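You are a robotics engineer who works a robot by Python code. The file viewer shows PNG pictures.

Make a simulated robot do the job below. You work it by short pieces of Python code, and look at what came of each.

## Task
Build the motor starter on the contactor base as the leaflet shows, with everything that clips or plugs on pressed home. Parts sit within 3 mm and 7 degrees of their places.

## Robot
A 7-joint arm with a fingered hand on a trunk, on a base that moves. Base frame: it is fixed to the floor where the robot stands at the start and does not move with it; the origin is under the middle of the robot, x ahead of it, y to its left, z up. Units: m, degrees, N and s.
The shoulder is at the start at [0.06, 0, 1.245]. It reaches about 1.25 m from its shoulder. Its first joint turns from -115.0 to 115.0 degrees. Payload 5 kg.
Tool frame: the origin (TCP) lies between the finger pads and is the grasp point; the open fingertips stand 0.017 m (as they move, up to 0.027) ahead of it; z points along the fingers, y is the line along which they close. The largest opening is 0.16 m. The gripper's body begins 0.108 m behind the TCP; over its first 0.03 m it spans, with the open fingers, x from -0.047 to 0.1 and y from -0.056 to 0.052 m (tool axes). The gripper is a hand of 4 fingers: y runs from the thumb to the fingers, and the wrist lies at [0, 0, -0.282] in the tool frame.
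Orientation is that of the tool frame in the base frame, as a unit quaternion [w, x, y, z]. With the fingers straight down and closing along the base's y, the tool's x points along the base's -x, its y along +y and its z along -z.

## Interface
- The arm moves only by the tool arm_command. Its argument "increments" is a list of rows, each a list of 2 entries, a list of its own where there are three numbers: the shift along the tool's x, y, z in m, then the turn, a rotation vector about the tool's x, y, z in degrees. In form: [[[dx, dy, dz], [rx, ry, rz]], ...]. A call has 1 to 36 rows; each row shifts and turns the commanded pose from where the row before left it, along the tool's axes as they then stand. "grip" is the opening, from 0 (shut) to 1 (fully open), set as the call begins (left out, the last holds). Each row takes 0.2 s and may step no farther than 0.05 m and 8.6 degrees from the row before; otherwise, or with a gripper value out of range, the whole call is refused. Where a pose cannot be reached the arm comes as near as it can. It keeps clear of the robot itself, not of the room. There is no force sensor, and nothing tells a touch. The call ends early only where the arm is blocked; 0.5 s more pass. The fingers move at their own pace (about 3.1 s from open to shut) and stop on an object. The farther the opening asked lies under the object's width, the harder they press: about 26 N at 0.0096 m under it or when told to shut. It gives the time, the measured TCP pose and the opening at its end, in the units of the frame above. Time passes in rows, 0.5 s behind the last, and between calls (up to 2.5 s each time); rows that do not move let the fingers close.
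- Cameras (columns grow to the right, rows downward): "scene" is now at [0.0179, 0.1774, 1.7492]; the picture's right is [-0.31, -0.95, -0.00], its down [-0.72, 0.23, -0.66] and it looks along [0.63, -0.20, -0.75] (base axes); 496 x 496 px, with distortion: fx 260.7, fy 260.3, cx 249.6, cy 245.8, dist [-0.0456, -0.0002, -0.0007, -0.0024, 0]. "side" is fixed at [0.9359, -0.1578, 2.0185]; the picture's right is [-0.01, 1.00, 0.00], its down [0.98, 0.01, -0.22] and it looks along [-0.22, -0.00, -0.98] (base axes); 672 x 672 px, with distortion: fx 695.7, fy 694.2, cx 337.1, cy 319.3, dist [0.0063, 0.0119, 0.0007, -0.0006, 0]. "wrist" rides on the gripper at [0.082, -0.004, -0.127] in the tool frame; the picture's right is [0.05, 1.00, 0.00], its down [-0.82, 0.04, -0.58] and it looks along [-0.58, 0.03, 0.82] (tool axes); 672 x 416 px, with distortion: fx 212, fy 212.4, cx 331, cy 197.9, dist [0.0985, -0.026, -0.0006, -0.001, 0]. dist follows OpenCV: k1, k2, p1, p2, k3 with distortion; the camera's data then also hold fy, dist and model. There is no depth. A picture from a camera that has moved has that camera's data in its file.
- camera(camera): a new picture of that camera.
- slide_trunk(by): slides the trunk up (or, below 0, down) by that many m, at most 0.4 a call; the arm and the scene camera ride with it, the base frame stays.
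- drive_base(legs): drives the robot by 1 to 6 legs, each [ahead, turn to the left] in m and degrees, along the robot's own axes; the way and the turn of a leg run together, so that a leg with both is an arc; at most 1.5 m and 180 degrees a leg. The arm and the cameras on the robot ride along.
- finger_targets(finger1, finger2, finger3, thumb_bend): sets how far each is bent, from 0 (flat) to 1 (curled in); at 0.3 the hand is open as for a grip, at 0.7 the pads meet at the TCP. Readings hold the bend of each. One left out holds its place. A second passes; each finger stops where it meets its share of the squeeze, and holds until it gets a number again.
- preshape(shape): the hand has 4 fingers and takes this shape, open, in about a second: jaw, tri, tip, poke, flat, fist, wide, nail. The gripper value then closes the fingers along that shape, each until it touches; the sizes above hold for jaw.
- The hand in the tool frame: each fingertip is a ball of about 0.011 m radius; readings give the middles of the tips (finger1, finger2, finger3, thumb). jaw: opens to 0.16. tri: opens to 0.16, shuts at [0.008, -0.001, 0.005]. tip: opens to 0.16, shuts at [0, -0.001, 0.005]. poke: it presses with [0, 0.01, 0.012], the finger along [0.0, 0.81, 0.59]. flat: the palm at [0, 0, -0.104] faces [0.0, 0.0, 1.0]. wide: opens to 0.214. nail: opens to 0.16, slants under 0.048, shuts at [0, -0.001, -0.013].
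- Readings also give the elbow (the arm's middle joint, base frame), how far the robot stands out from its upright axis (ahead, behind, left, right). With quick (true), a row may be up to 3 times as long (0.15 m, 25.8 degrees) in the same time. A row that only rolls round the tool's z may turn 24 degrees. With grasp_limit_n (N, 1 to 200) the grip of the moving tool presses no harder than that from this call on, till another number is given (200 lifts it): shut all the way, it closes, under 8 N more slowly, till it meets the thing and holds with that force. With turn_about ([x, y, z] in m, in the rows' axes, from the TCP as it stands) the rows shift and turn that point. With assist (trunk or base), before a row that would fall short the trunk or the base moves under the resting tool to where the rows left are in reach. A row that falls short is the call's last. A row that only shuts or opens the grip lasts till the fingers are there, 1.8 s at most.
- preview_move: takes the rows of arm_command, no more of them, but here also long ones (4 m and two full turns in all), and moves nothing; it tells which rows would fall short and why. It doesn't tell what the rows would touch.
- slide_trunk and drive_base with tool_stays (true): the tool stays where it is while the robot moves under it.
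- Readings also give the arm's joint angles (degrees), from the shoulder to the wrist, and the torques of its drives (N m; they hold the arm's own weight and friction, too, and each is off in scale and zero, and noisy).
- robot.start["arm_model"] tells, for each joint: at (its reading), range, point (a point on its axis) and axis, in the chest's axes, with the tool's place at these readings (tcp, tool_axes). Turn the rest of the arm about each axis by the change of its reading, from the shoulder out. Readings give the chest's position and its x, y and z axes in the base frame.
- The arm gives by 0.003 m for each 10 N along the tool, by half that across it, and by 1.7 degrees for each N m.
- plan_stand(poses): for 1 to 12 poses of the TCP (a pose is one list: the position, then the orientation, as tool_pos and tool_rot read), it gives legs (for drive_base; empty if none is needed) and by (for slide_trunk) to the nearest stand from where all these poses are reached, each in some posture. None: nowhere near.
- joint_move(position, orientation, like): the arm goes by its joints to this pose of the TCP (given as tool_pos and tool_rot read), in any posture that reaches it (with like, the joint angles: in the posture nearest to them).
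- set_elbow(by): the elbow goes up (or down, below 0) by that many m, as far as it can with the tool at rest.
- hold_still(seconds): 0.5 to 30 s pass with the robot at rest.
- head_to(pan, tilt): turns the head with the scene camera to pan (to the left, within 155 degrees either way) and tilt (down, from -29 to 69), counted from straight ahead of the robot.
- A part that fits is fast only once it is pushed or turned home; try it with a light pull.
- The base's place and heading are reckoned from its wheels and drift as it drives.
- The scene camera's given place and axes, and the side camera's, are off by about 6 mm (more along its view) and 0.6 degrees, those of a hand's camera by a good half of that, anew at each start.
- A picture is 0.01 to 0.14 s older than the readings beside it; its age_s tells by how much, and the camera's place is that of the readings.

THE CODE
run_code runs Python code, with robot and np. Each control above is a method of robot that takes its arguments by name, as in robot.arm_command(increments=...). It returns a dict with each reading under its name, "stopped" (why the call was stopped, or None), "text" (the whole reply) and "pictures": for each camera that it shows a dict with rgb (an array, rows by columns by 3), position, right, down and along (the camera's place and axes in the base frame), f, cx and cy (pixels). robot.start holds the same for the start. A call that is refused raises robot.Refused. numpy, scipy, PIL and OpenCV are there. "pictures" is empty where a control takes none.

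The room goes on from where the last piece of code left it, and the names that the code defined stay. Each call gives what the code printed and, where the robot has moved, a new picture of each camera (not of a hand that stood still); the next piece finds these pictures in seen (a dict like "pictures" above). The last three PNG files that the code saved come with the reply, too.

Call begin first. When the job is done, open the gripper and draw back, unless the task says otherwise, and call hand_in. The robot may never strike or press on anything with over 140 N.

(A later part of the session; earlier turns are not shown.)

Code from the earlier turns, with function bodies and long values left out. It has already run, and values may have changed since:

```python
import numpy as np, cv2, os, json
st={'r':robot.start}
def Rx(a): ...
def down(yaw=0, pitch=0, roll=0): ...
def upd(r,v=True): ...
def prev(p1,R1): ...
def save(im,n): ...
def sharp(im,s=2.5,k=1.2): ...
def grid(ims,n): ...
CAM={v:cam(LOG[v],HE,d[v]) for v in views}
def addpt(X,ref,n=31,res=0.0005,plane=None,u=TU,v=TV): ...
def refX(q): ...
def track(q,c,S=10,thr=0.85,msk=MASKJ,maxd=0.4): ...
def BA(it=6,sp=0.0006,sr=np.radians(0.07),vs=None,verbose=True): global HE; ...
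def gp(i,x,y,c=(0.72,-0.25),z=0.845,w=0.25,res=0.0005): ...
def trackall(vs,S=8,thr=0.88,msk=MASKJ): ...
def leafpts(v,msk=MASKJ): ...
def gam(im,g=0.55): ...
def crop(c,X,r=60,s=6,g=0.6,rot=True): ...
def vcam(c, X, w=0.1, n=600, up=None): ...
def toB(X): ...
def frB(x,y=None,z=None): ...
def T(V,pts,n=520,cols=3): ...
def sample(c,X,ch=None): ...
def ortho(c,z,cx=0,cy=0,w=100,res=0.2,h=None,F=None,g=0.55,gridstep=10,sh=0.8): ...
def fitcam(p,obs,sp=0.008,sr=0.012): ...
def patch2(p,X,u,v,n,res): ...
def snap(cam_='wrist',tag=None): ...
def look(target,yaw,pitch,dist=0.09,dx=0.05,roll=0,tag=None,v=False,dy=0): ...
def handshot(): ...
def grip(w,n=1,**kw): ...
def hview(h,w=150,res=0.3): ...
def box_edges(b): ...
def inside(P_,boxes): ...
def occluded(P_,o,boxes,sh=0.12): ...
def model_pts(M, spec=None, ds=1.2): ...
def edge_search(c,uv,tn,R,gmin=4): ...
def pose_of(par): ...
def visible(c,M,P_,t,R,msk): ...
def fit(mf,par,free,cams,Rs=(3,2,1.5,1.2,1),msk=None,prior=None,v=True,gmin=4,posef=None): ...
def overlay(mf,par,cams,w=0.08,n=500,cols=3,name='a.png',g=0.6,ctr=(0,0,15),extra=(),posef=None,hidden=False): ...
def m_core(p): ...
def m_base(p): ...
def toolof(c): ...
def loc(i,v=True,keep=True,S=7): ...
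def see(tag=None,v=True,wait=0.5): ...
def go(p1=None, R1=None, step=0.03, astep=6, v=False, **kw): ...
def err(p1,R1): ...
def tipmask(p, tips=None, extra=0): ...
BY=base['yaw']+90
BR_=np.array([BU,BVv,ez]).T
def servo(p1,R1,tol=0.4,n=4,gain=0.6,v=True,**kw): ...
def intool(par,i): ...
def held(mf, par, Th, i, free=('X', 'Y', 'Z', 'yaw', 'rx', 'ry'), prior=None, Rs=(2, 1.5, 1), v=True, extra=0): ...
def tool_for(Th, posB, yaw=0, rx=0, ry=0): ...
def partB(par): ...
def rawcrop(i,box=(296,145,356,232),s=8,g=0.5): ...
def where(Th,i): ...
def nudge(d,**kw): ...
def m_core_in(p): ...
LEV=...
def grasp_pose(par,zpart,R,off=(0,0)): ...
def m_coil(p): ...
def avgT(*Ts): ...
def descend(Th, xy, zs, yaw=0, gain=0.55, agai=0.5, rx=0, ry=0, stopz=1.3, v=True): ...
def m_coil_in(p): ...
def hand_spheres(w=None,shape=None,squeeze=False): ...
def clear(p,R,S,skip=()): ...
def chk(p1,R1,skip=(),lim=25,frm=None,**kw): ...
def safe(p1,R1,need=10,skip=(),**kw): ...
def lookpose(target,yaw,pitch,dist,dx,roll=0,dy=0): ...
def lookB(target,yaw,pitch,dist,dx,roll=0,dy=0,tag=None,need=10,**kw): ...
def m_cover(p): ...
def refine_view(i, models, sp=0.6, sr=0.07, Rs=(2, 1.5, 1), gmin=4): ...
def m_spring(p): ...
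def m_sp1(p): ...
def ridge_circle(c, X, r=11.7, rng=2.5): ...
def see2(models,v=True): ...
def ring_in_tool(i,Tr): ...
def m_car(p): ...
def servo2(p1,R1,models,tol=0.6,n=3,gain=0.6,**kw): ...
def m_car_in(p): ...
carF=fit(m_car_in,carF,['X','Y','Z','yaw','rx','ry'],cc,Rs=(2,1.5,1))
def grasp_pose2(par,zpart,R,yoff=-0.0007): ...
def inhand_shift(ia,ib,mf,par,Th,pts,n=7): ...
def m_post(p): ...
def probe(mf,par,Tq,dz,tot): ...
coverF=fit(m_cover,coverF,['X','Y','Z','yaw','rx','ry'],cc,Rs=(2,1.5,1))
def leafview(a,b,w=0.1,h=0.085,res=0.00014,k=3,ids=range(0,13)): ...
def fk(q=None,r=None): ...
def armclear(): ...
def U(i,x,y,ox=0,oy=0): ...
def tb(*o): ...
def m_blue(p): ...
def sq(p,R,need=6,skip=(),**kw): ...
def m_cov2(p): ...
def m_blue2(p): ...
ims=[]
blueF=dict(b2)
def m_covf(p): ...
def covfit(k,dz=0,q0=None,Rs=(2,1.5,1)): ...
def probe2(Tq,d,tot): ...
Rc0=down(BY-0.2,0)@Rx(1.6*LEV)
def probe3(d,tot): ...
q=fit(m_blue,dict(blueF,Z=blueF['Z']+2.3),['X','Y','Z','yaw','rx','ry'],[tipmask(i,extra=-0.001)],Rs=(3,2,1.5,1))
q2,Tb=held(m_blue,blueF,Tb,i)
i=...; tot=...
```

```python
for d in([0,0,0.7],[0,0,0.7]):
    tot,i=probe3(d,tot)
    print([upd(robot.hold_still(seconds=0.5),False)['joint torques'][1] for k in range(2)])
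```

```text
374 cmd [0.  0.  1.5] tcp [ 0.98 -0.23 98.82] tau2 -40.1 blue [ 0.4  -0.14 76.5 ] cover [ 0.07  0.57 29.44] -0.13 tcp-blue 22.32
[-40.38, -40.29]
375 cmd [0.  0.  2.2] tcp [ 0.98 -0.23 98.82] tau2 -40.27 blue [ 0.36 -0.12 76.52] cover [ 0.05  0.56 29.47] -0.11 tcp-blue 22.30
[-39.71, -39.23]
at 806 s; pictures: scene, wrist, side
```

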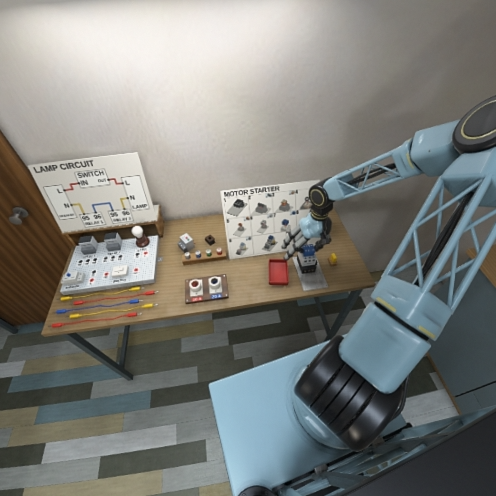

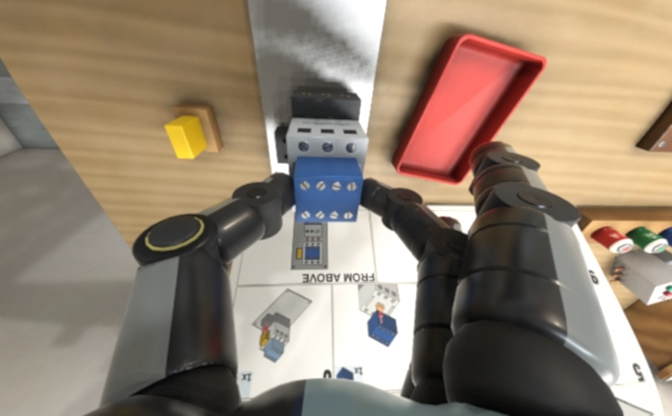

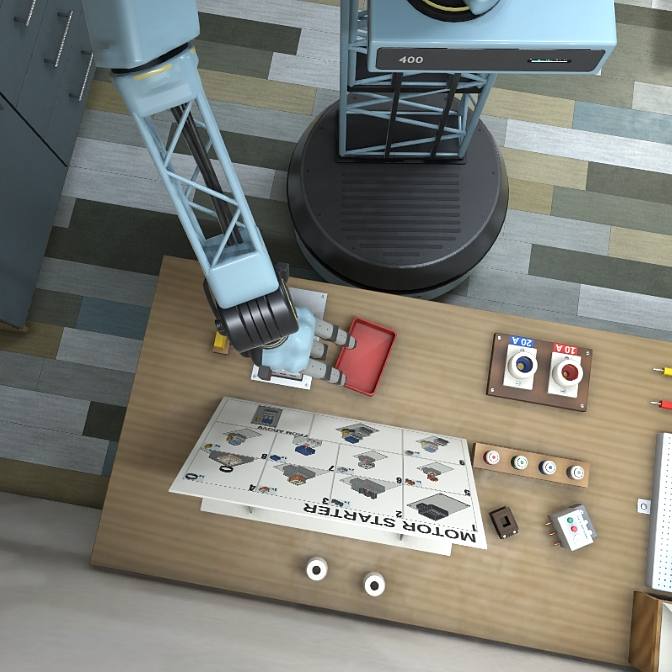

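```python
tot,i=probe3([0,0,-2.5],tot)
grip(0.047,3);grip(0.076,4);tot,i=probe3([0,0,0],tot)
pg=grasp_pose(coverF,30,Rc0)+BR_@np.array([0.1,-0.1,0])/1000
servo(pg+[0,0,0.012],Rc0,tol=0.7,n=2);servo(pg,Rc0,tol=0.45,n=4)
grip(0.062,2);grip(0.0,3,grasp_limit_n=16);upd(robot.hold_still(seconds=1),False)
tot=np.zeros(3)
for dz in(0,1,1,1):
    tot,i=probe3([0,0,dz],tot)
```

```text
376 cmd [ 0.   0.  -0.3] tcp [ 0.9  -0.22 98.62] tau2 -37.95 blue [ 0.25 -0.17 76.62] cover [-0.01  0.61 29.26] -0.1 tcp-blue 22.01
w 0.0461 [[0.0296, 0.1003, 0.0028], [0.0, 0.0328, 0.0062], [-0.03, 0.0958, 0.0052], [0.0003, -0.0347, 0.0039]] None
w 0.0749 [[0.0294, 0.1211, -0.0105], [0.0001, 0.0482, 0.0054], [-0.0297, 0.1235, -0.0129], [0.0002, -0.0517, 0.0038]] None
377 cmd [ 0.   0.  -0.3] tcp [-0.09 -0.   98.71] tau2 -38.94 blue [ 0.19 -0.25 76.66] cover [-0.14  0.53 29.37] -0.01 tcp-blue 22.05
pic 378   err B mm [ 0.17 -1.24 -0.13] deg [-0.3   0.13  0.2 ]
pic 379   err B mm [-0.45  0.14 -0.47] deg [-0.24  0.16  0.25]
pic 380   err B mm [ 0.52 -0.13  1.09] deg [0.29 0.04 0.22]
pic 381   err B mm [-0.31  0.01  0.13] deg [ 0.11 -0.45 -0.29]
w 0.0617 [[0.0301, 0.1254, -0.0153], [-0.0001, 0.0417, 0.0055], [-0.0296, 0.125, -0.0155], [-0.0001, -0.0444, 0.0043]] None
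w 0.0526 [[0.03, 0.1027, 0.0013], [-0.0009, 0.0365, 0.0057], [-0.0303, 0.1012, 0.0018], [-0.0003, -0.0396, 0.0042]] None
382 cmd [0. 0. 0.] tcp [ 0.21  0.02 64.98] tau2 -40.13 blue [-0.02 -0.37 76.69] cover [-0.06  0.67 29.54] -0.03 tcp-blue -11.70
383 cmd [0. 0. 1.] tcp [ 0.28 -0.05 65.57] tau2 -43.38 blue [-0.03 -0.47 76.79] cover [-0.13  0.51 29.77] -0.01 tcp-blue -11.22
384 cmd [0. 0. 2.] tcp [ 0.32 -0.46 68.18] tau2 -40.48 blue [ 0.78  2.63 73.87] cover [-0.12  0.1  32.86] -0.07 tcp-blue -5.68
385 cmd [0. 0. 3.] tcp [ 0.48 -0.37 68.62] tau2 -39.94 blue [-0.96 -2.16 79.52] cover [ 0.03  0.19 33.27] -0.08 tcp-blue -10.90
at 824 s; pictures: scene, wrist, side
```

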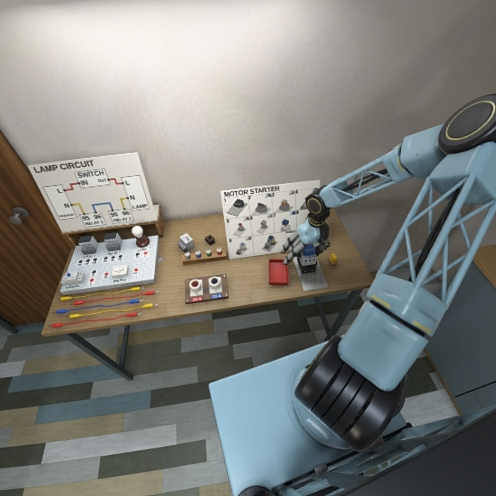

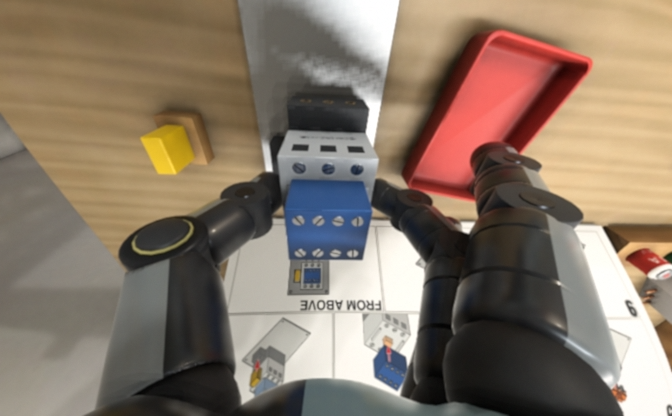

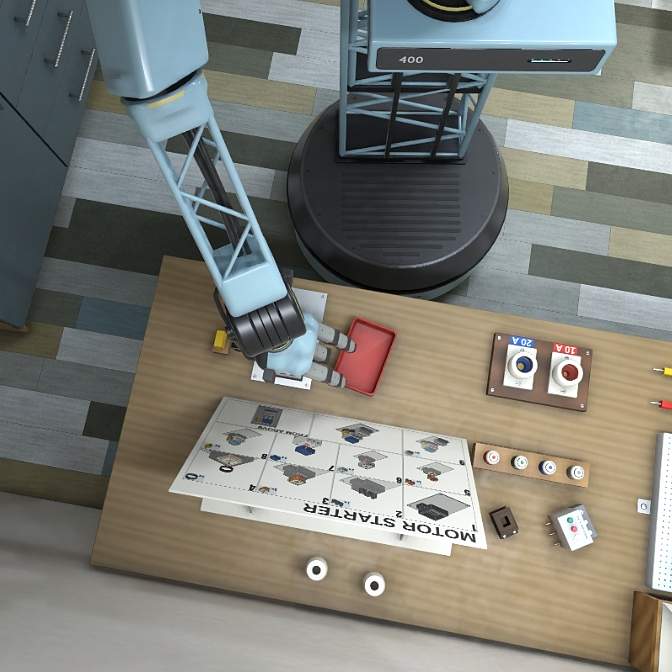

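```python
q=fit(m_blue,dict(blueF,Z=blueF['Z']+3.8),['X','Y','Z','yaw','rx','ry'],[tipmask(i,extra=-0.001)],Rs=(2,1.5,1));partB(q);Tb=intool(q,i)
grip(0.0,2,grasp_limit_n=24)
i,b=descend(Tb,(-0.05,-0.4),[84,90,97],yaw=-0.3,gain=0.5,agai=0,stopz=5);q2,Tb=held(m_blue,blueF,Tb,i,extra=-0.001);partB(q2);print(covfit(i,b[2]-76.7)[1:])
i,b=descend(Tb,(-0.05,-0.4),[92,89,86.5,84,82,80,78.5,77.3],yaw=-0.3,gain=0.45,agai=0,stopz=1.5)
```

```text
X=760.04(0.11) Y=-242.09(0.10) Z=906.91(0.10) yaw=-99.31(0.14) rx=-0.58(0.16) ry=-0.25(0.21)
  res [(350, 0.18)]
  part in B [ 0.02 -0.75 80.31] yaw,rx,ry [-0.2  -0.58 -0.25]
w 0.0523 [[0.0299, 0.0958, 0.004], [-0.0003, 0.0362, 0.0059], [-0.03, 0.0942, 0.0048], [0.0001, -0.0381, 0.0033]] None
pic 386 aim z 84  held part in B [ 0.11 -1.35 84.15] yaw,rx,ry [-0.19 -0.57 -0.25]
pic 387 aim z 90  held part in B [ 0.81 -0.79 90.05] yaw,rx,ry [-0.19 -0.5  -0.23]
pic 388 aim z 97  held part in B [ 0.01  0.02 96.93] yaw,rx,ry [-0.16 -0.57 -0.25]
X=760.82(0.11) Y=-242.05(0.10) Z=923.84(0.10) yaw=-99.34(0.14) rx=-0.71(0.15) ry=-0.69(0.21)
  res [(352, 0.17)]
  in tool [  0.37   0.85 -11.98] moved [ 0.01  0.16 -0.3 ] [0.44 0.13 0.07] w 0.0523
  part in B [-0.15  0.   97.24] yaw,rx,ry [-0.23 -0.71 -0.69]
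(array([-0.229 ,  0.9487, 50.225 ]), -0.04683145525177679)
pic 389 aim z 92  held part in B [ 0.17  0.27 92.12] yaw,rx,ry [-0.25 -0.63 -0.66]
pic 390 aim z 89  held part in B [ 0.04 -1.24 89.37] yaw,rx,ry [-0.27 -0.71 -0.66]
pic 391 aim z 86.5  held part in B [ 0.61  0.25 85.97] yaw,rx,ry [-0.24 -0.67 -0.67]
pic 392 aim z 84  held part in B [-0.46 -0.56 84.52] yaw,rx,ry [-0.26 -0.72 -0.68]
pic 393 aim z 82  held part in B [-0.23 -0.42 80.88] yaw,rx,ry [-0.26 -0.63 -0.67]
pic 394 aim z 80  held part in B [-0.17 -0.36 80.42] yaw,rx,ry [-0.28 -0.66 -0.68]
pic 395 aim z 78.5  held part in B [ 0.05 -0.87 78.29] yaw,rx,ry [-0.24 -0.67 -0.69]
pic 396 aim z 77.3  held part in B [ 0.03 -0.71 77.43] yaw,rx,ry [-0.27 -0.69 -0.67]
at 837 s; pictures: scene, wrist, side
```

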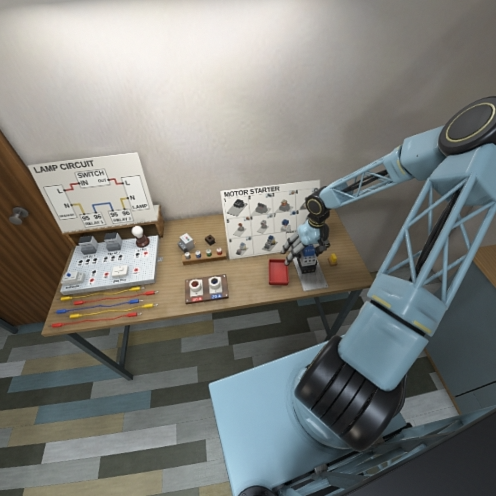

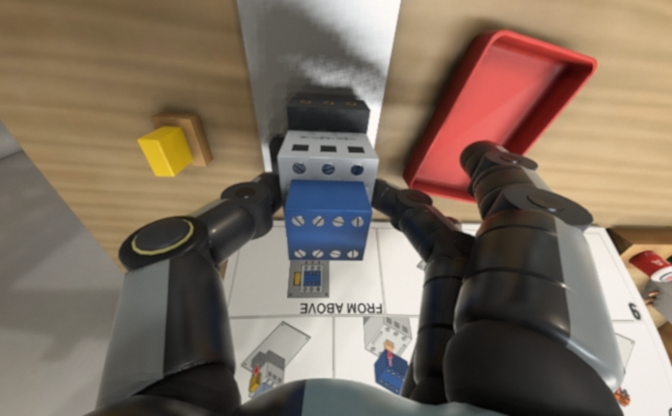

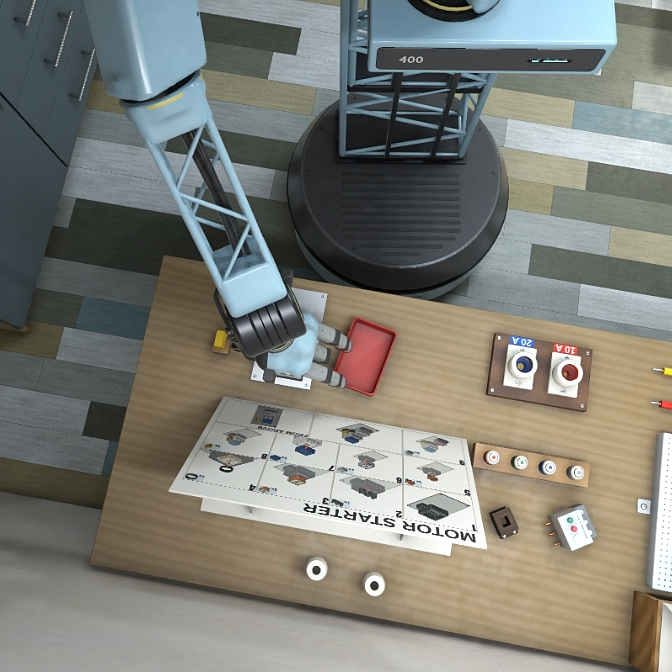

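```python
tot=np.zeros(3)
for dz in(-1,-1.5,-1.5,-1.5,-1.5,-2,-2):
    tot,i=probe3([0,0,dz],tot)
for dz in(6,4,1,1,0.7):
    tot,i=probe3([0,0,dz],tot)
```

```text
397 cmd [ 0.  0. -1.] tcp [ 0.71 -0.15 64.87] tau2 -41.01 blue [ 0.28 -0.55 76.91] cover [ 0.23  0.42 29.93] -0.13 tcp-blue -12.05
398 cmd [ 0.   0.  -2.5] tcp [ 0.69 -0.14 64.63] tau2 -38.69 blue [ 0.23 -0.54 76.89] cover [ 0.23  0.43 29.93] -0.16 tcp-blue -12.26
399 cmd [ 0.  0. -4.] tcp [ 0.27  0.02 64.31] tau2 -37.0 blue [-0.03 -0.4  76.69] cover [-0.02  0.67 29.56] -0.12 tcp-blue -12.38
400 cmd [ 0.   0.  -5.5] tcp [ 0.27 -0.02 64.09] tau2 -35.47 blue [-0.12 -0.43 76.69] cover [-0.03  0.62 29.65] -0.16 tcp-blue -12.60
401 cmd [ 0.  0. -7.] tcp [ 0.26 -0.05 63.93] tau2 -33.15 blue [-0.02 -0.48 76.74] cover [-0.05  0.59 29.62] -0.14 tcp-blue -12.81
402 cmd [ 0.  0. -9.] tcp [ 0.54 -0.04 63.62] tau2 -30.86 blue [-0.06 -0.39 76.87] cover [-0.11  0.51 29.93] -0.23 tcp-blue -13.24
403 cmd [  0.   0. -11.] tcp [ 0.47  0.11 63.37] tau2 -30.36 blue [-0.04 -0.36 76.83] cover [-0.11  0.51 30.03] -0.18 tcp-blue -13.47
404 cmd [ 0.  0. -5.] tcp [ 0.41 -0.02 63.78] tau2 -35.82 blue [-0.23 -0.53 76.64] cover [-0.19  0.41 29.9 ] -0.14 tcp-blue -12.86
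405 cmd [ 0.  0. -1.] tcp [ 0.33 -0.02 64.4 ] tau2 -40.55 blue [-0.16 -0.53 76.79] cover [-0.15  0.51 29.67] -0.16 tcp-blue -12.39
406 cmd [0. 0. 0.] tcp [ 0.2   0.02 64.74] tau2 -42.24 blue [-0.16 -0.44 76.92] cover [-0.1   0.6  29.75] -0.13 tcp-blue -12.18
407 cmd [0. 0. 1.] tcp [ 0.18  0.14 64.79] tau2 -43.46 blue [-0.07 -0.32 76.62] cover [-0.03  0.78 29.37] -0.14 tcp-blue -11.83
408 cmd [0.  0.  1.7] tcp [ 0.22  0.1  64.89] tau2 -44.2 blue [-0.11 -0.37 76.67] cover [-0.06  0.68 29.47] -0.17 tcp-blue -11.78
at 848 s; pictures: scene, wrist, side
```

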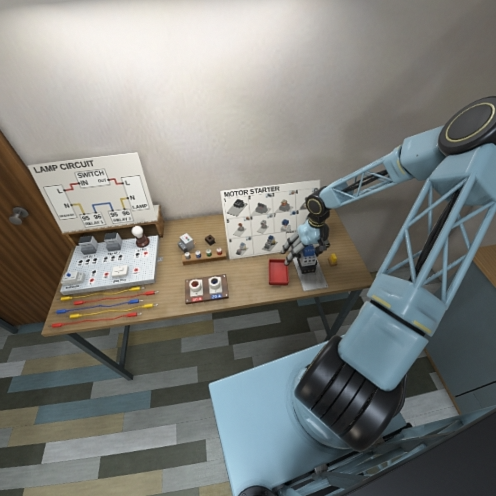

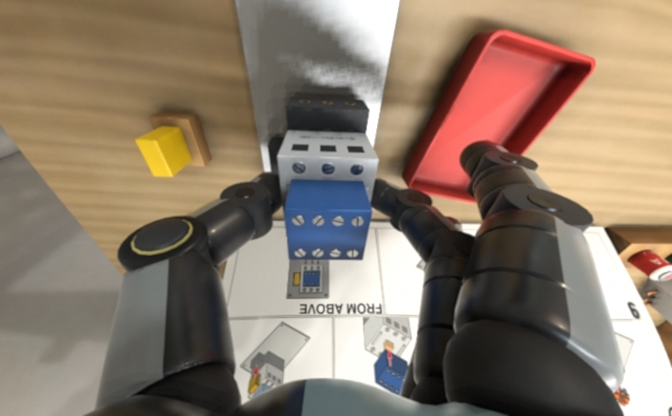

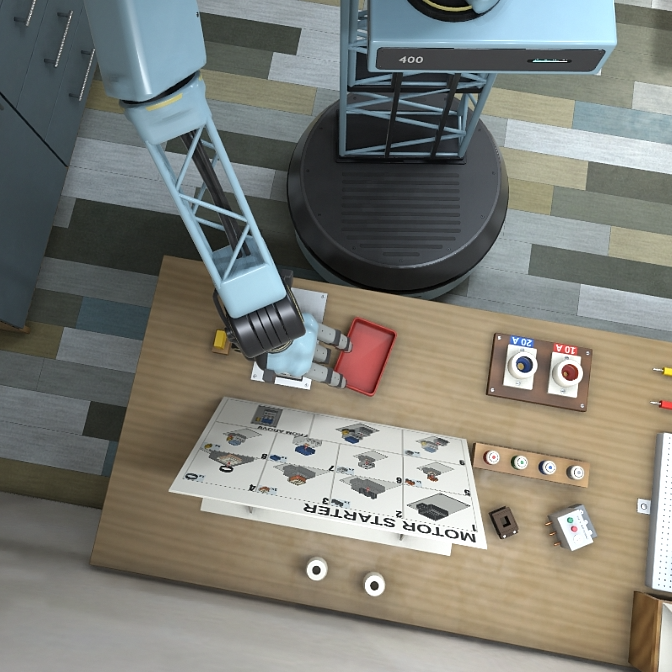

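```python
tot,i=probe3([0,0,-4.2],tot)
grip(0.062,3);grip(0.076,3);tot,i=probe3([0,0,0],tot)
Rb=down(BY-0.3,0)@Rx(1.9*LEV);pg=grasp_pose(blueF,19,Rb)+BR_@np.array([0.1,0,0])/1000
nudge([0,0,25],step=0.008);servo(pg,Rb,tol=0.45,n=4)
grip(0.047,3);tot=np.zeros(3);tot,i=probe3([0,0,0],tot)
grip(0.0,3,grasp_limit_n=14);upd(robot.hold_still(seconds=1),False)
z0=None
for dz in(0,1,0.7,0.6,0.5,0.5,0.5,0.5):
    tot,i=probe3([0,0,dz],tot);z=toB(st['est'][0])[2];z0=z0 or z
    if z>z0+1.5: break
```

```text
409 cmd [ 0.   0.  -2.5] tcp [ 0.3   0.28 64.54] tau2 -41.69 blue [-0.13 -0.35 76.73] cover [-0.08  0.72 29.55] -0.12 tcp-blue -12.19
w 0.0622 [[0.0307, 0.1227, -0.0144], [0.0005, 0.0411, 0.006], [-0.0306, 0.1222, -0.0115], [-0.0002, -0.0425, 0.0042]] None
w 0.0745 [[0.0291, 0.123, -0.0126], [0.0003, 0.0479, 0.006], [-0.0298, 0.1243, -0.0147], [-0.0002, -0.0497, 0.0041]] None
410 cmd [ 0.   0.  -2.5] tcp [ 0.31  0.63 64.03] tau2 -40.08 blue [ 0.02 -0.48 76.88] cover [-0.11  0.53 29.82] -0.1 tcp-blue -12.85
pic 411   err B mm [-0.28  0.44 -0.83] deg [ 0.21 -0.08 -0.11]
pic 412   err B mm [-0.32  0.35 -0.82] deg [ 0.21 -0.08 -0.11]
pic 413   err B mm [ 0.3  -0.35 -0.25] deg [-0.36  0.    0.38]
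w 0.0476 [[0.0299, 0.1238, -0.0153], [-0.0001, 0.0344, 0.0057], [-0.0298, 0.1243, -0.0147], [-0.001, -0.0353, 0.0037]] None
414 cmd [0. 0. 0.] tcp [ 0.71 -0.73 99.82] tau2 -39.13 blue [ 0.24 -0.12 76.63] cover [-0.16  0.52 29.66] -0.03 tcp-blue 23.19
w 0.0396 [[0.0302, 0.1016, 0.0014], [-0.0002, 0.0297, 0.0062], [-0.0297, 0.1021, -0.0002], [0.0001, -0.0322, 0.0033]] None
415 cmd [0. 0. 0.] tcp [ 0.56 -0.72 99.64] tau2 -39.6 blue [ 0.23 -0.1  76.64] cover [-0.01  0.66 29.3 ] -0.22 tcp-blue 23.00
416 cmd [0. 0. 1.] tcp [ 0.99 -0.72 99.72] tau2 -39.64 blue [ 0.25 -0.13 76.51] cover [ 0.    0.69 29.13] -0.25 tcp-blue 23.20
417 cmd [0.  0.  1.7] tcp [ 0.95 -0.75 99.82] tau2 -40.24 blue [ 0.26 -0.25 76.74] cover [ 0.01  0.51 29.55] -0.21 tcp-blue 23.08
418 cmd [0.  0.  2.3] tcp [  0.85  -0.75 100.09] tau2 -41.01 blue [ 0.32 -0.19 76.52] cover [ 0.11  0.55 29.29] -0.24 tcp-blue 23.56
419 cmd [0.  0.  2.8] tcp [  0.64  -0.92 100.2 ] tau2 -40.42 blue [ 0.45 -0.24 76.68] cover [ 0.05  0.64 29.14] -0.18 tcp-blue 23.52
420 cmd [0.  0.  3.3] tcp [  1.84  -1.06 102.75] tau2 -38.66 blue [ 1.3  -0.44 79.41] cover [ 0.12  0.68 28.93] -0.31 tcp-blue 23.35
at 867 s; pictures: scene, wrist, side
```

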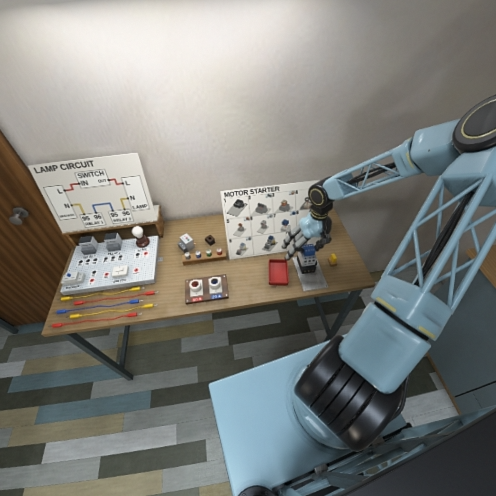

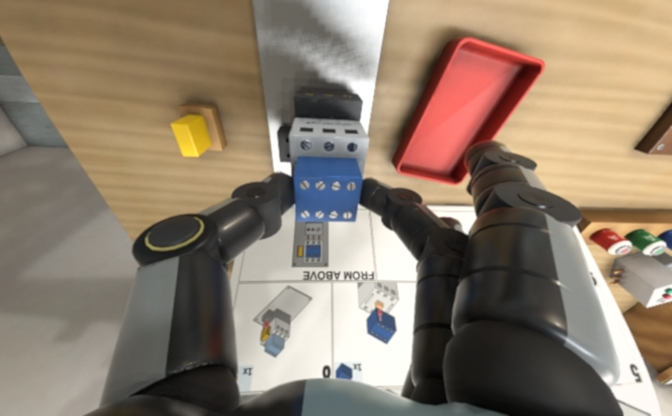

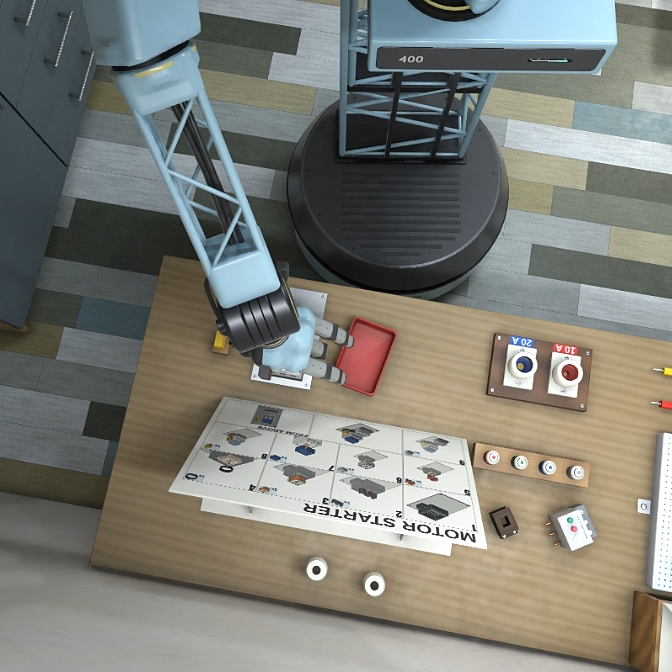

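```python
q=fit(m_blue,dict(blueF,Z=blueF['Z']+3.2),['X','Y','Z','yaw','rx','ry'],[tipmask(i,extra=-0.001)],Rs=(3,2,1.5,1));partB(q);Tb=intool(q,i)
grip(0.0,2,grasp_limit_n=22)
i,b=descend(Tb,(0.3,-0.15),[84,100],yaw=-0.2,gain=0.5,agai=0,stopz=5)
nudge([0,14,8],step=0.008);i=see();ipost=i
overlay(m_post,carF,[tipmask(i)],w=0.09,n=700,ctr=(0,0,45),extra=[(m_cover,coverF,(0,255,0))],g=0.9)
nudge([0,-14,-8],step=0.008);i=see();q2,Tb=held(m_blue,blueF,Tb,i);partB(q2);print(covfit(i)[1:])
i,b=descend(Tb,(0.2,-0.15),[94,89,86,83,80.5,78.5,77],yaw=-0.3,gain=0.45,agai=0.3,stopz=1.5)
tot=np.zeros(3)
for dz in(-1,-1,-1,-1,-1,-1.5,-1.5):
    tot,i=probe3([0,0,dz],tot)
```

```text
X=760.14(0.15) Y=-243.42(0.13) Z=906.02(0.19) yaw=-99.24(0.19) rx=-0.02(0.23) ry=-0.53(0.29)
  res [(328, 0.18)]
  part in B [ 1.31 -0.45 79.42] yaw,rx,ry [-0.13 -0.02 -0.53]
w 0.0388 [[0.0302, 0.0972, 0.0042], [-0.0002, 0.0297, 0.0062], [-0.0298, 0.0951, 0.0038], [0.0, -0.0313, 0.0046]] None
pic 421 aim z 84  held part in B [ 1.3  -0.97 83.72] yaw,rx,ry [-0.05 -0.03 -0.46]
pic 422 aim z 100  held part in B [ -0.24   0.13 100.02] yaw,rx,ry [-0.12  0.05 -0.5 ]
pic 423 n 49 / 49 med 0.11 d [ 0.7 -0.4 -0.3] sd [0.09 0.12 0.14] tcp B [  0.27  13.85 130.75]
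pic 424 n 48 / 48 med 0.11 d [0.4 0.3 0.1] sd [0.1  0.15 0.16] tcp B [ -0.01  -0.65 123.46]
X=760.99(0.14) Y=-241.68(0.12) Z=926.78(0.19) yaw=-99.14(0.18) rx=0.02(0.22) ry=-0.86(0.27)
  res [(316, 0.19)]
  in tool [-0.87 -0.27 23.28] moved [-0.15 -0.03 -0.05] [ 0.41 -0.02 -0.03] w 0.0385
  part in B [ -0.54   0.11 100.18] yaw,rx,ry [-0.03  0.02 -0.86]
(array([-0.0092,  0.3642, 30.128 ]), 0.05638169996579734)
pic 425 aim z 94  held part in B [-0.46  0.29 94.28] yaw,rx,ry [-0.1   0.06 -0.42]
pic 426 aim z 89  held part in B [-0.47  0.2  89.02] yaw,rx,ry [-0.68  0.   -0.42]
pic 427 aim z 86  held part in B [-0.04  0.08 85.33] yaw,rx,ry [-0.64  0.08 -0.43]
pic 428 aim z 83  held part in B [-0.22  0.09 83.16] yaw,rx,ry [-0.13  0.12  0.08]
pic 429 aim z 80.5  held part in B [-0.06 -0.44 80.38] yaw,rx,ry [-0.09  0.13  0.11]
pic 430 aim z 78.5  held part in B [-0.07 -0.28 78.96] yaw,rx,ry [-0.15  0.18  0.06]
pic 431 aim z 77  held part in B [ 0.41 -0.03 76.76] yaw,rx,ry [-0.04  0.16  0.12]
432 cmd [ 0.  0. -1.] tcp [ 1.44 -0.73 99.72] tau2 -39.95 blue [ 0.63 -0.09 76.66] cover [ 0.08  0.67 29.16] -0.08 tcp-blue 23.05
433 cmd [ 0.  0. -2.] tcp [ 0.96 -0.76 99.39] tau2 -37.84 blue [ 0.2  -0.16 76.4 ] cover [-0.09  0.54 29.54] -0.21 tcp-blue 22.99
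434 cmd [ 0.  0. -3.] tcp [ 0.93 -0.71 99.3 ] tau2 -37.54 blue [ 0.2  -0.09 76.36] cover [-0.09  0.64 29.29] -0.2 tcp-blue 22.94
435 cmd [ 0.  0. -4.] tcp [ 1.01 -0.89 99.11] tau2 -36.58 blue [ 0.27 -0.15 76.53] cover [-0.05  0.53 29.46] -0.22 tcp-blue 22.59
436 cmd [ 0.  0. -5.] tcp [ 1.09 -0.84 99.06] tau2 -35.38 blue [ 0.12 -0.14 76.51] cover [-0.13  0.64 29.2 ] -0.29 tcp-blue 22.55
437 cmd [ 0.   0.  -6.5] tcp [ 1.52 -0.79 98.6 ] tau2 -33.49 blue [ 0.26 -0.09 76.21] cover [ 0.04  0.57 29.3 ] -0.26 tcp-blue 22.40
438 cmd [ 0.  0. -8.] tcp [ 1.61 -0.88 98.4 ] tau2 -31.14 blue [ 0.31 -0.14 76.49] cover [ 0.07  0.51 29.65] -0.28 tcp-blue 21.91
at 889 s; pictures: scene, wrist, side, a.png
```

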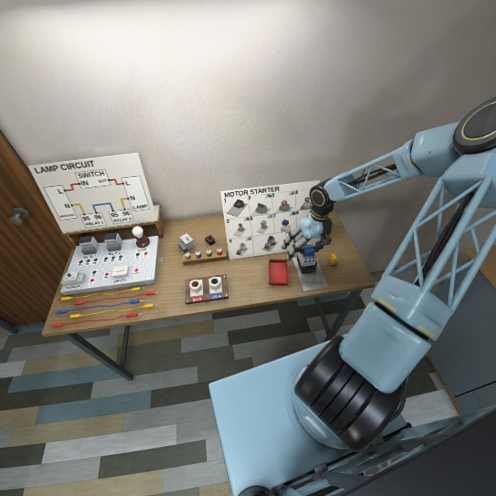

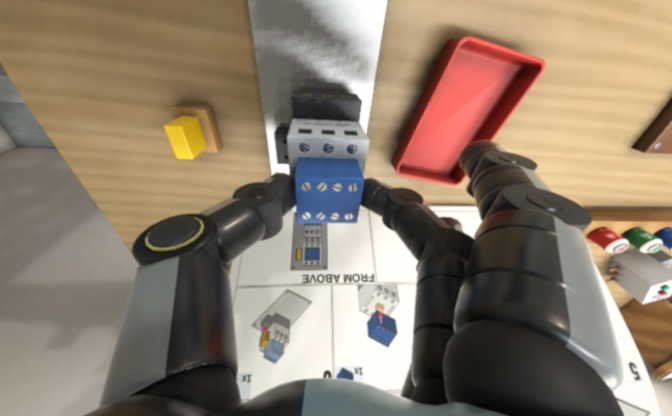

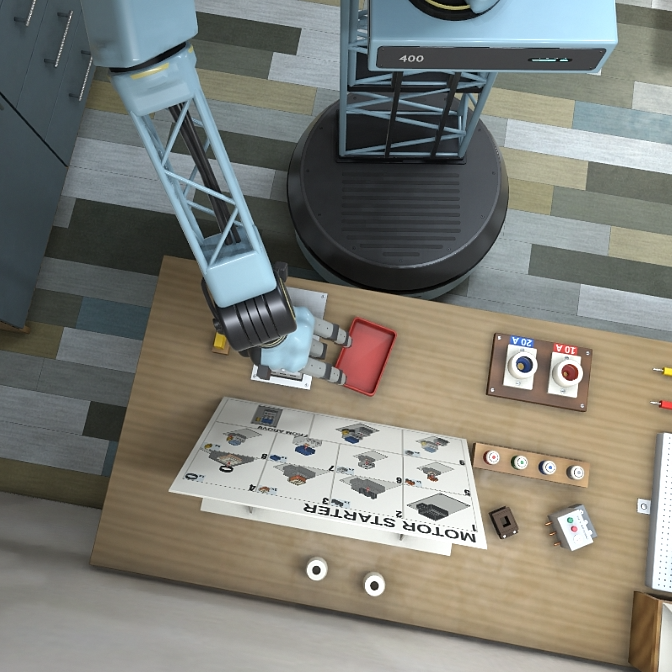

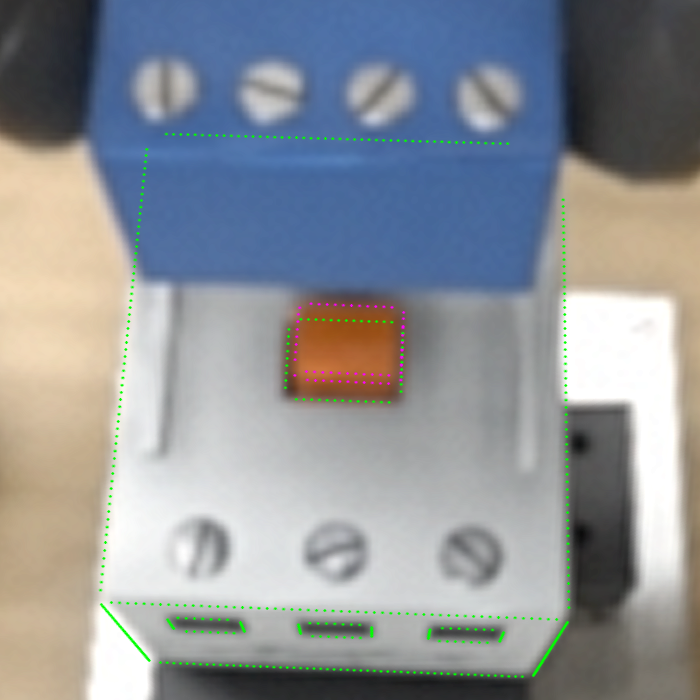

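```python
for dz in(5,2.5,1,0.7):
    tot,i=probe3([0,0,dz],tot)
tot,i=probe3([0,0,-2.7],tot)
grip(0.047,3);grip(0.066,3);tot,i=probe3([0,0,0],tot)
nudge([0,0,45],step=0.015);i=see()
```

```text
439 cmd [ 0.  0. -3.] tcp [ 1.49 -0.81 98.96] tau2 -36.05 blue [ 0.38 -0.18 76.48] cover [ 0.07  0.49 29.48] -0.22 tcp-blue 22.48
440 cmd [ 0.   0.  -0.5] tcp [ 1.42 -0.73 99.33] tau2 -38.44 blue [ 0.47 -0.23 76.8 ] cover [ 0.11  0.55 29.54] -0.13 tcp-blue 22.54
441 cmd [0.  0.  0.5] tcp [ 1.22 -0.69 99.16] tau2 -39.5 blue [ 0.3  -0.12 76.27] cover [-0.02  0.72 29.07] -0.15 tcp-blue 22.89
442 cmd [0.  0.  1.2] tcp [ 1.23 -0.7  99.18] tau2 -40.61 blue [ 0.32 -0.12 76.28] cover [-0.02  0.68 29.19] -0.17 tcp-blue 22.90
443 cmd [ 0.   0.  -1.5] tcp [ 1.23 -0.71 98.94] tau2 -38.18 blue [ 0.36 -0.08 76.4 ] cover [ 0.    0.66 29.14] -0.2 tcp-blue 22.54
w 0.0472 [[0.0297, 0.1228, -0.0127], [-0.0003, 0.0341, 0.0063], [-0.0299, 0.1212, -0.0123], [0.0002, -0.0362, 0.0049]] None
w 0.0656 [[0.0299, 0.1236, -0.0137], [0.0006, 0.0433, 0.0055], [-0.0297, 0.1213, -0.0121], [0.0001, -0.0446, 0.0051]] None
444 cmd [ 0.   0.  -1.5] tcp [ 1.44 -0.67 97.33] tau2 -37.64 blue [ 0.16 -0.22 76.67] cover [-0.15  0.55 29.54] -0.13 tcp-blue 20.67
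pic 445 n 63 / 64 med 0.11 d [ 0.3 -0.5 -0.6] sd [0.09 0.09 0.14] tcp B [  1.8    1.1  142.74]
at 899 s; pictures: scene, wrist, side
```

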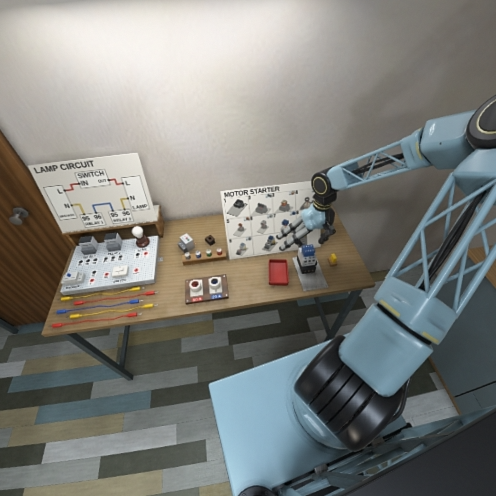

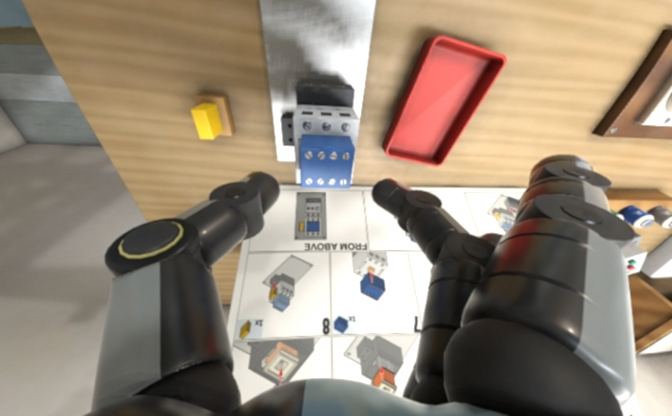

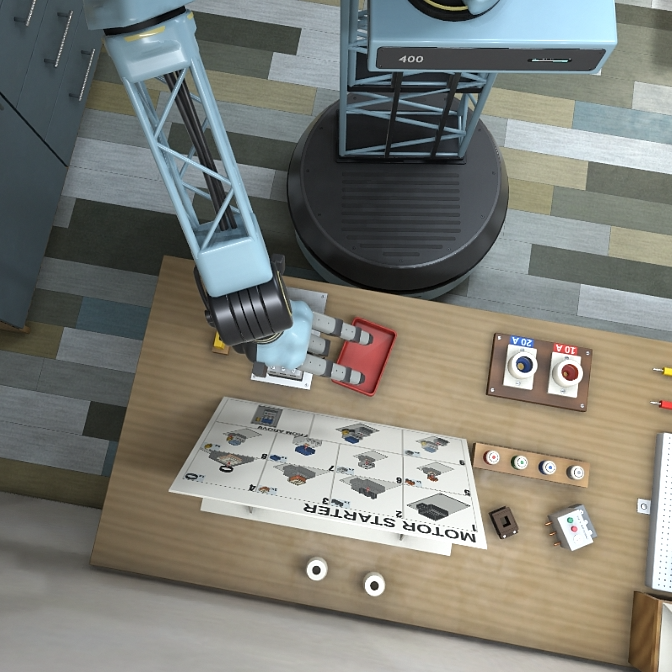

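```python
grip(0.09,4)
VY=[]
safe(frB(100,-20,170),down(BY+20,10))
for args in [((120,-9,20),10,20,60,35),((120,-9,20),50,35,45,45),((120,-9,20),88,35,45,48)]:
    p_,R_=lookpose(*args);print(toB(p_).round(),chk(p_,R_))
    safe(p_,R_,need=10,astep=4);i=see();VY.append(i);print(st['r']['joint angles'])
ims=[np.ascontiguousarray(sharp(gam(vcam(CAM[k],frB(120,-9,18),0.08,700)['rgb'],0.8),4,0.8)) for k in VY]
save(grid(ims,2),'a.png')
```

```text
w 0.0882 [[0.0299, 0.1244, -0.0144], [0.0, 0.0543, 0.0064], [-0.0297, 0.1213, -0.0121], [0.0005, -0.0566, 0.0042]] None
[118.   3.  88.] {'base': (13, 3), 'blue': (-4, 3)}
Traceback (most recent call last):
  File "code151", line 6, in <module>
    safe(p_,R_,need=10,astep=4);i=see();VY.append(i);print(st['r']['joint angles'])
    ~~~~^^^^^^^^^^^^^^^^^^^^^^^
  File "code54", line 46, in safe
    if c: raise RuntimeError('too close %s'%c)
          ^^^^^^^^^^^^^^^^^^^^^^^^^^^^^^^^^^^^
RuntimeError: too close {'blue': (-4, 3)}
at 902 s; pictures: scene, wrist, side
```

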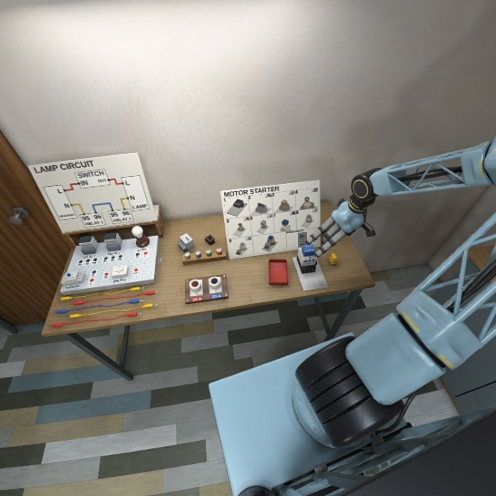

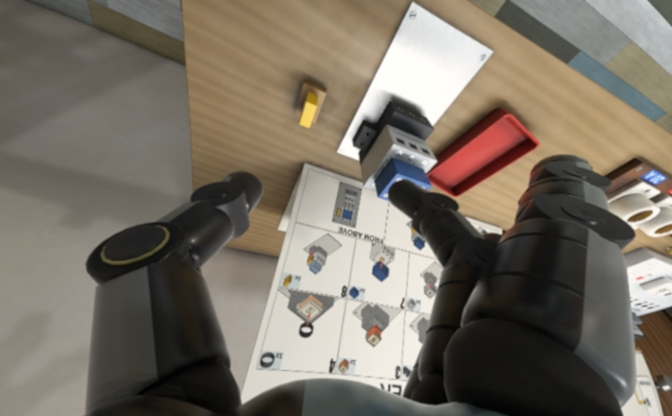

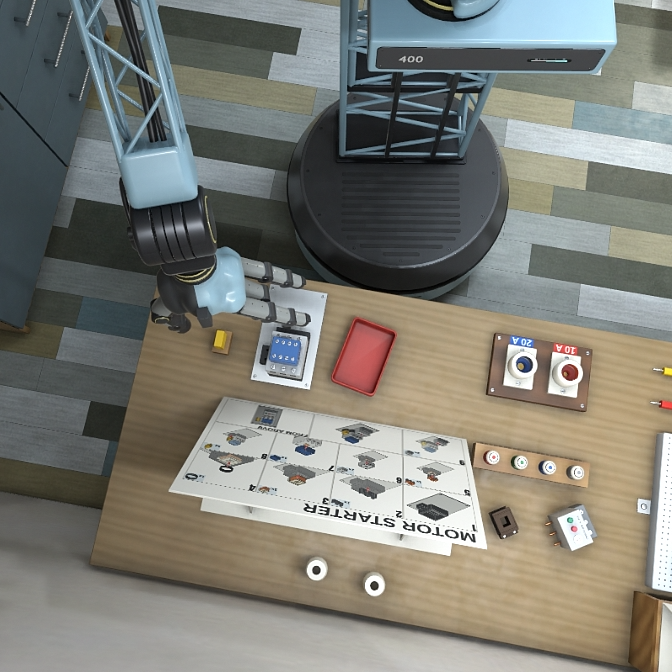

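```python
r=upd(robot.set_elbow(by=0.12),False);print(r['joint angles'],r['elbow']);st['est']=None;i=see()
for args in [((120,-9,20),25,15,70,35,0,35),((120,-9,20),55,35,45,48),((120,-9,20),88,35,40,50)]:
    p_,R_=lookpose(*args);print(toB(p_).round(),chk(p_,R_))
    safe(p_,R_,need=10,astep=4);i=see();VY.append(i);print(st['r']['joint angles'])
ims=[np.ascontiguousarray(sharp(gam(vcam(CAM[k],frB(120,-9,18),0.08,700)['rgb'],0.8),4,0.8)) for k in VY]
save(grid(ims,2),'a.png')
```

```text
[54.0, 32.0, 19.4, 118.8, -7.4, 24.1, -131.8] [0.4202, -0.2366, 1.6444]
pic 446 n 79 / 80 med 0.10 d [0.2 1.2 0.6] sd [0.12 0.11 0.12] tcp B [ 97.96 -20.18 170.35]
[145.  20.  97.] {'blue': (2, 3)}
Traceback (most recent call last):
  File "code152", line 4, in <module>
    safe(p_,R_,need=10,astep=4);i=see();VY.append(i);print(st['r']['joint angles'])
    ~~~~^^^^^^^^^^^^^^^^^^^^^^^
  File "code54", line 46, in safe
    if c: raise RuntimeError('too close %s'%c)
          ^^^^^^^^^^^^^^^^^^^^^^^^^^^^^^^^^^^^
RuntimeError: too close {'blue': (2, 3)}
at 905 s; pictures: scene, wrist, side
```

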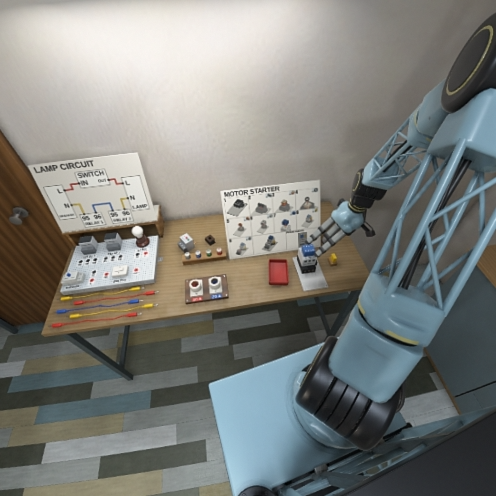

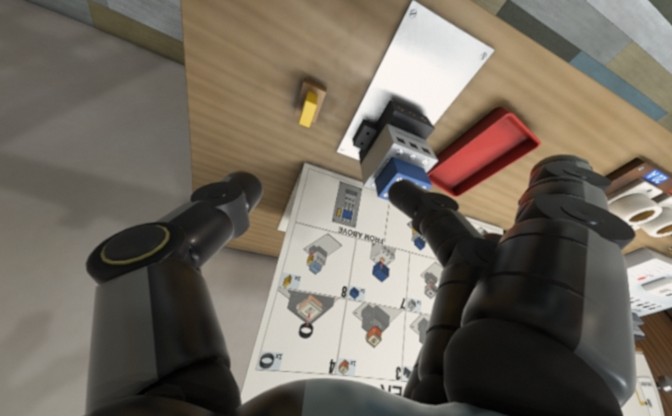

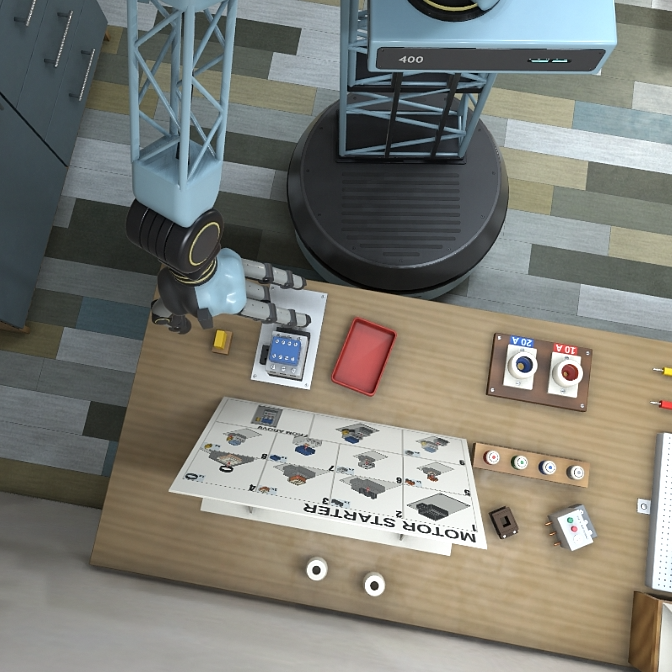

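```python
VY=[446]
cands=[((120,-9,20),50,10,60,40),((120,-9,20),85,10,45,30),((120,-9,20),85,30,40,45),((120,-9,20),60,30,45,45)]
for args in cands:
    p_,R_=lookpose(*args);print(args,toB(p_).round(),chk(p_,R_));prev(p_,R_)
```

```text
((120, -9, 20), 50, 10, 60, 40) [98. 10. 86.] {'base': (21, 1)}
every row is in reach
fingertips at the last pose, as now bent (base frame): [[0.648, -0.268, 0.924], [0.719, -0.298, 0.909], [0.695, -0.23, 0.932], [0.792, -0.383, 0.911]]
((120, -9, 20), 85, 10, 45, 30) [98. -7. 70.] {}
every row is in reach
fingertips at the last pose, as now bent (base frame): [[0.609, -0.339, 0.908], [0.684, -0.324, 0.892], [0.626, -0.282, 0.915], [0.793, -0.351, 0.894]]
((120, -9, 20), 85, 30, 40, 45) [101.  -7.  77.] {}
every row is in reach
fingertips at the last pose, as now bent (base frame): [[0.608, -0.343, 0.904], [0.684, -0.325, 0.9], [0.623, -0.292, 0.931], [0.792, -0.353, 0.902]]
((120, -9, 20), 60, 30, 45, 45) [106.  -1.  81.] {}
every row is in reach
fingertips at the last pose, as now bent (base frame): [[0.625, -0.294, 0.908], [0.701, -0.309, 0.905], [0.66, -0.254, 0.935], [0.788, -0.381, 0.907]]
at 905 s; pictures: scene, wrist, side
```

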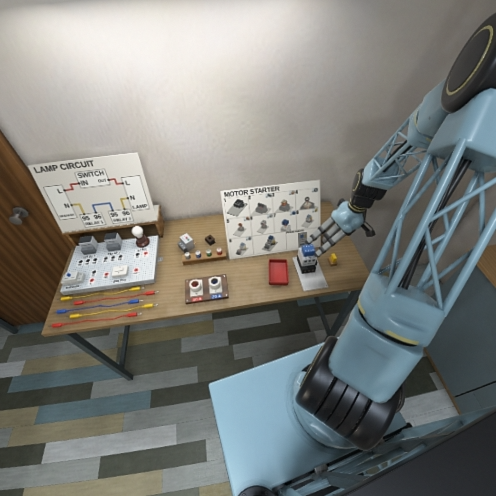

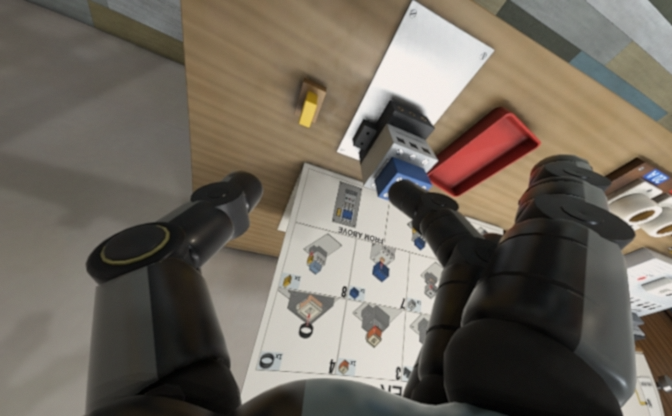

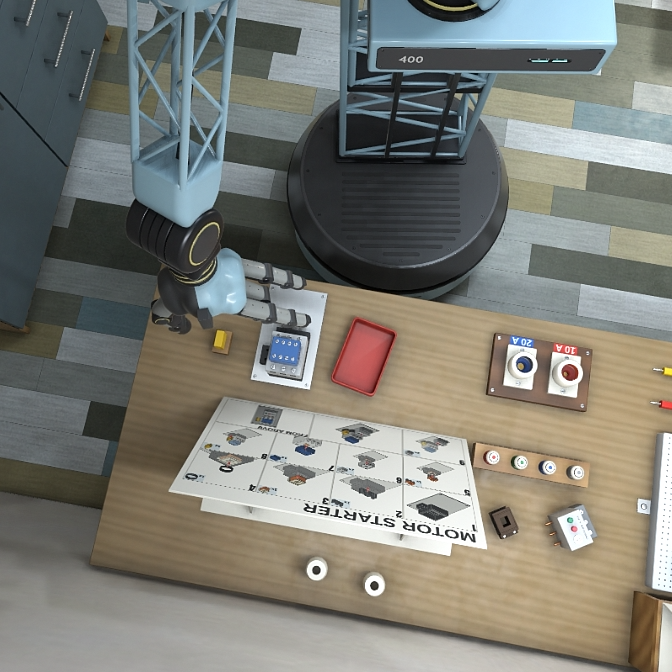

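```python
for args in [cands[0],cands[1],cands[2]]:
    p_,R_=lookpose(*args)
    if args is cands[0]: safe(p_+[0,0,0.06],R_,need=15,astep=4)
    safe(p_,R_,need=10,astep=4);i=see();VY.append(i);print(st['r']['joint angles'],st['r']['elbow'])
ims=[np.ascontiguousarray(sharp(gam(vcam(CAM[k],frB(120,-9,18),0.08,700)['rgb'],0.8),4,0.8)) for k in VY]
save(grid(ims,2),'a.png')
```

```text
pic 447 n 69 / 71 med 0.11 d [0.  0.6 0.1] sd [0.09 0.06 0.07] tcp B [99.92  8.53 87.15]
[57.9, 45.1, 25.2, 111.2, -17.7, 26.0, -154.6] [0.4524, -0.3115, 1.5649]
pic 448 n 15 / 17 med 0.21 d [0.1 1.  0.1] sd [0.16 0.1  0.11] tcp B [97.86 -7.18 69.42]
[71.3, 55.3, 44.0, 108.7, -43.9, 39.2, -169.0] [0.4004, -0.3939, 1.5028]
pic 449 n 20 / 20 med 0.16 d [0.7 1.3 0.3] sd [0.14 0.1  0.14] tcp B [100.66  -7.39  76.99]
[90.5, 79.7, 69.5, 101.4, -51.4, 60.0, -172.2] [0.2704, -0.4927, 1.3162]
at 913 s; pictures: scene, wrist, side, a.png
```

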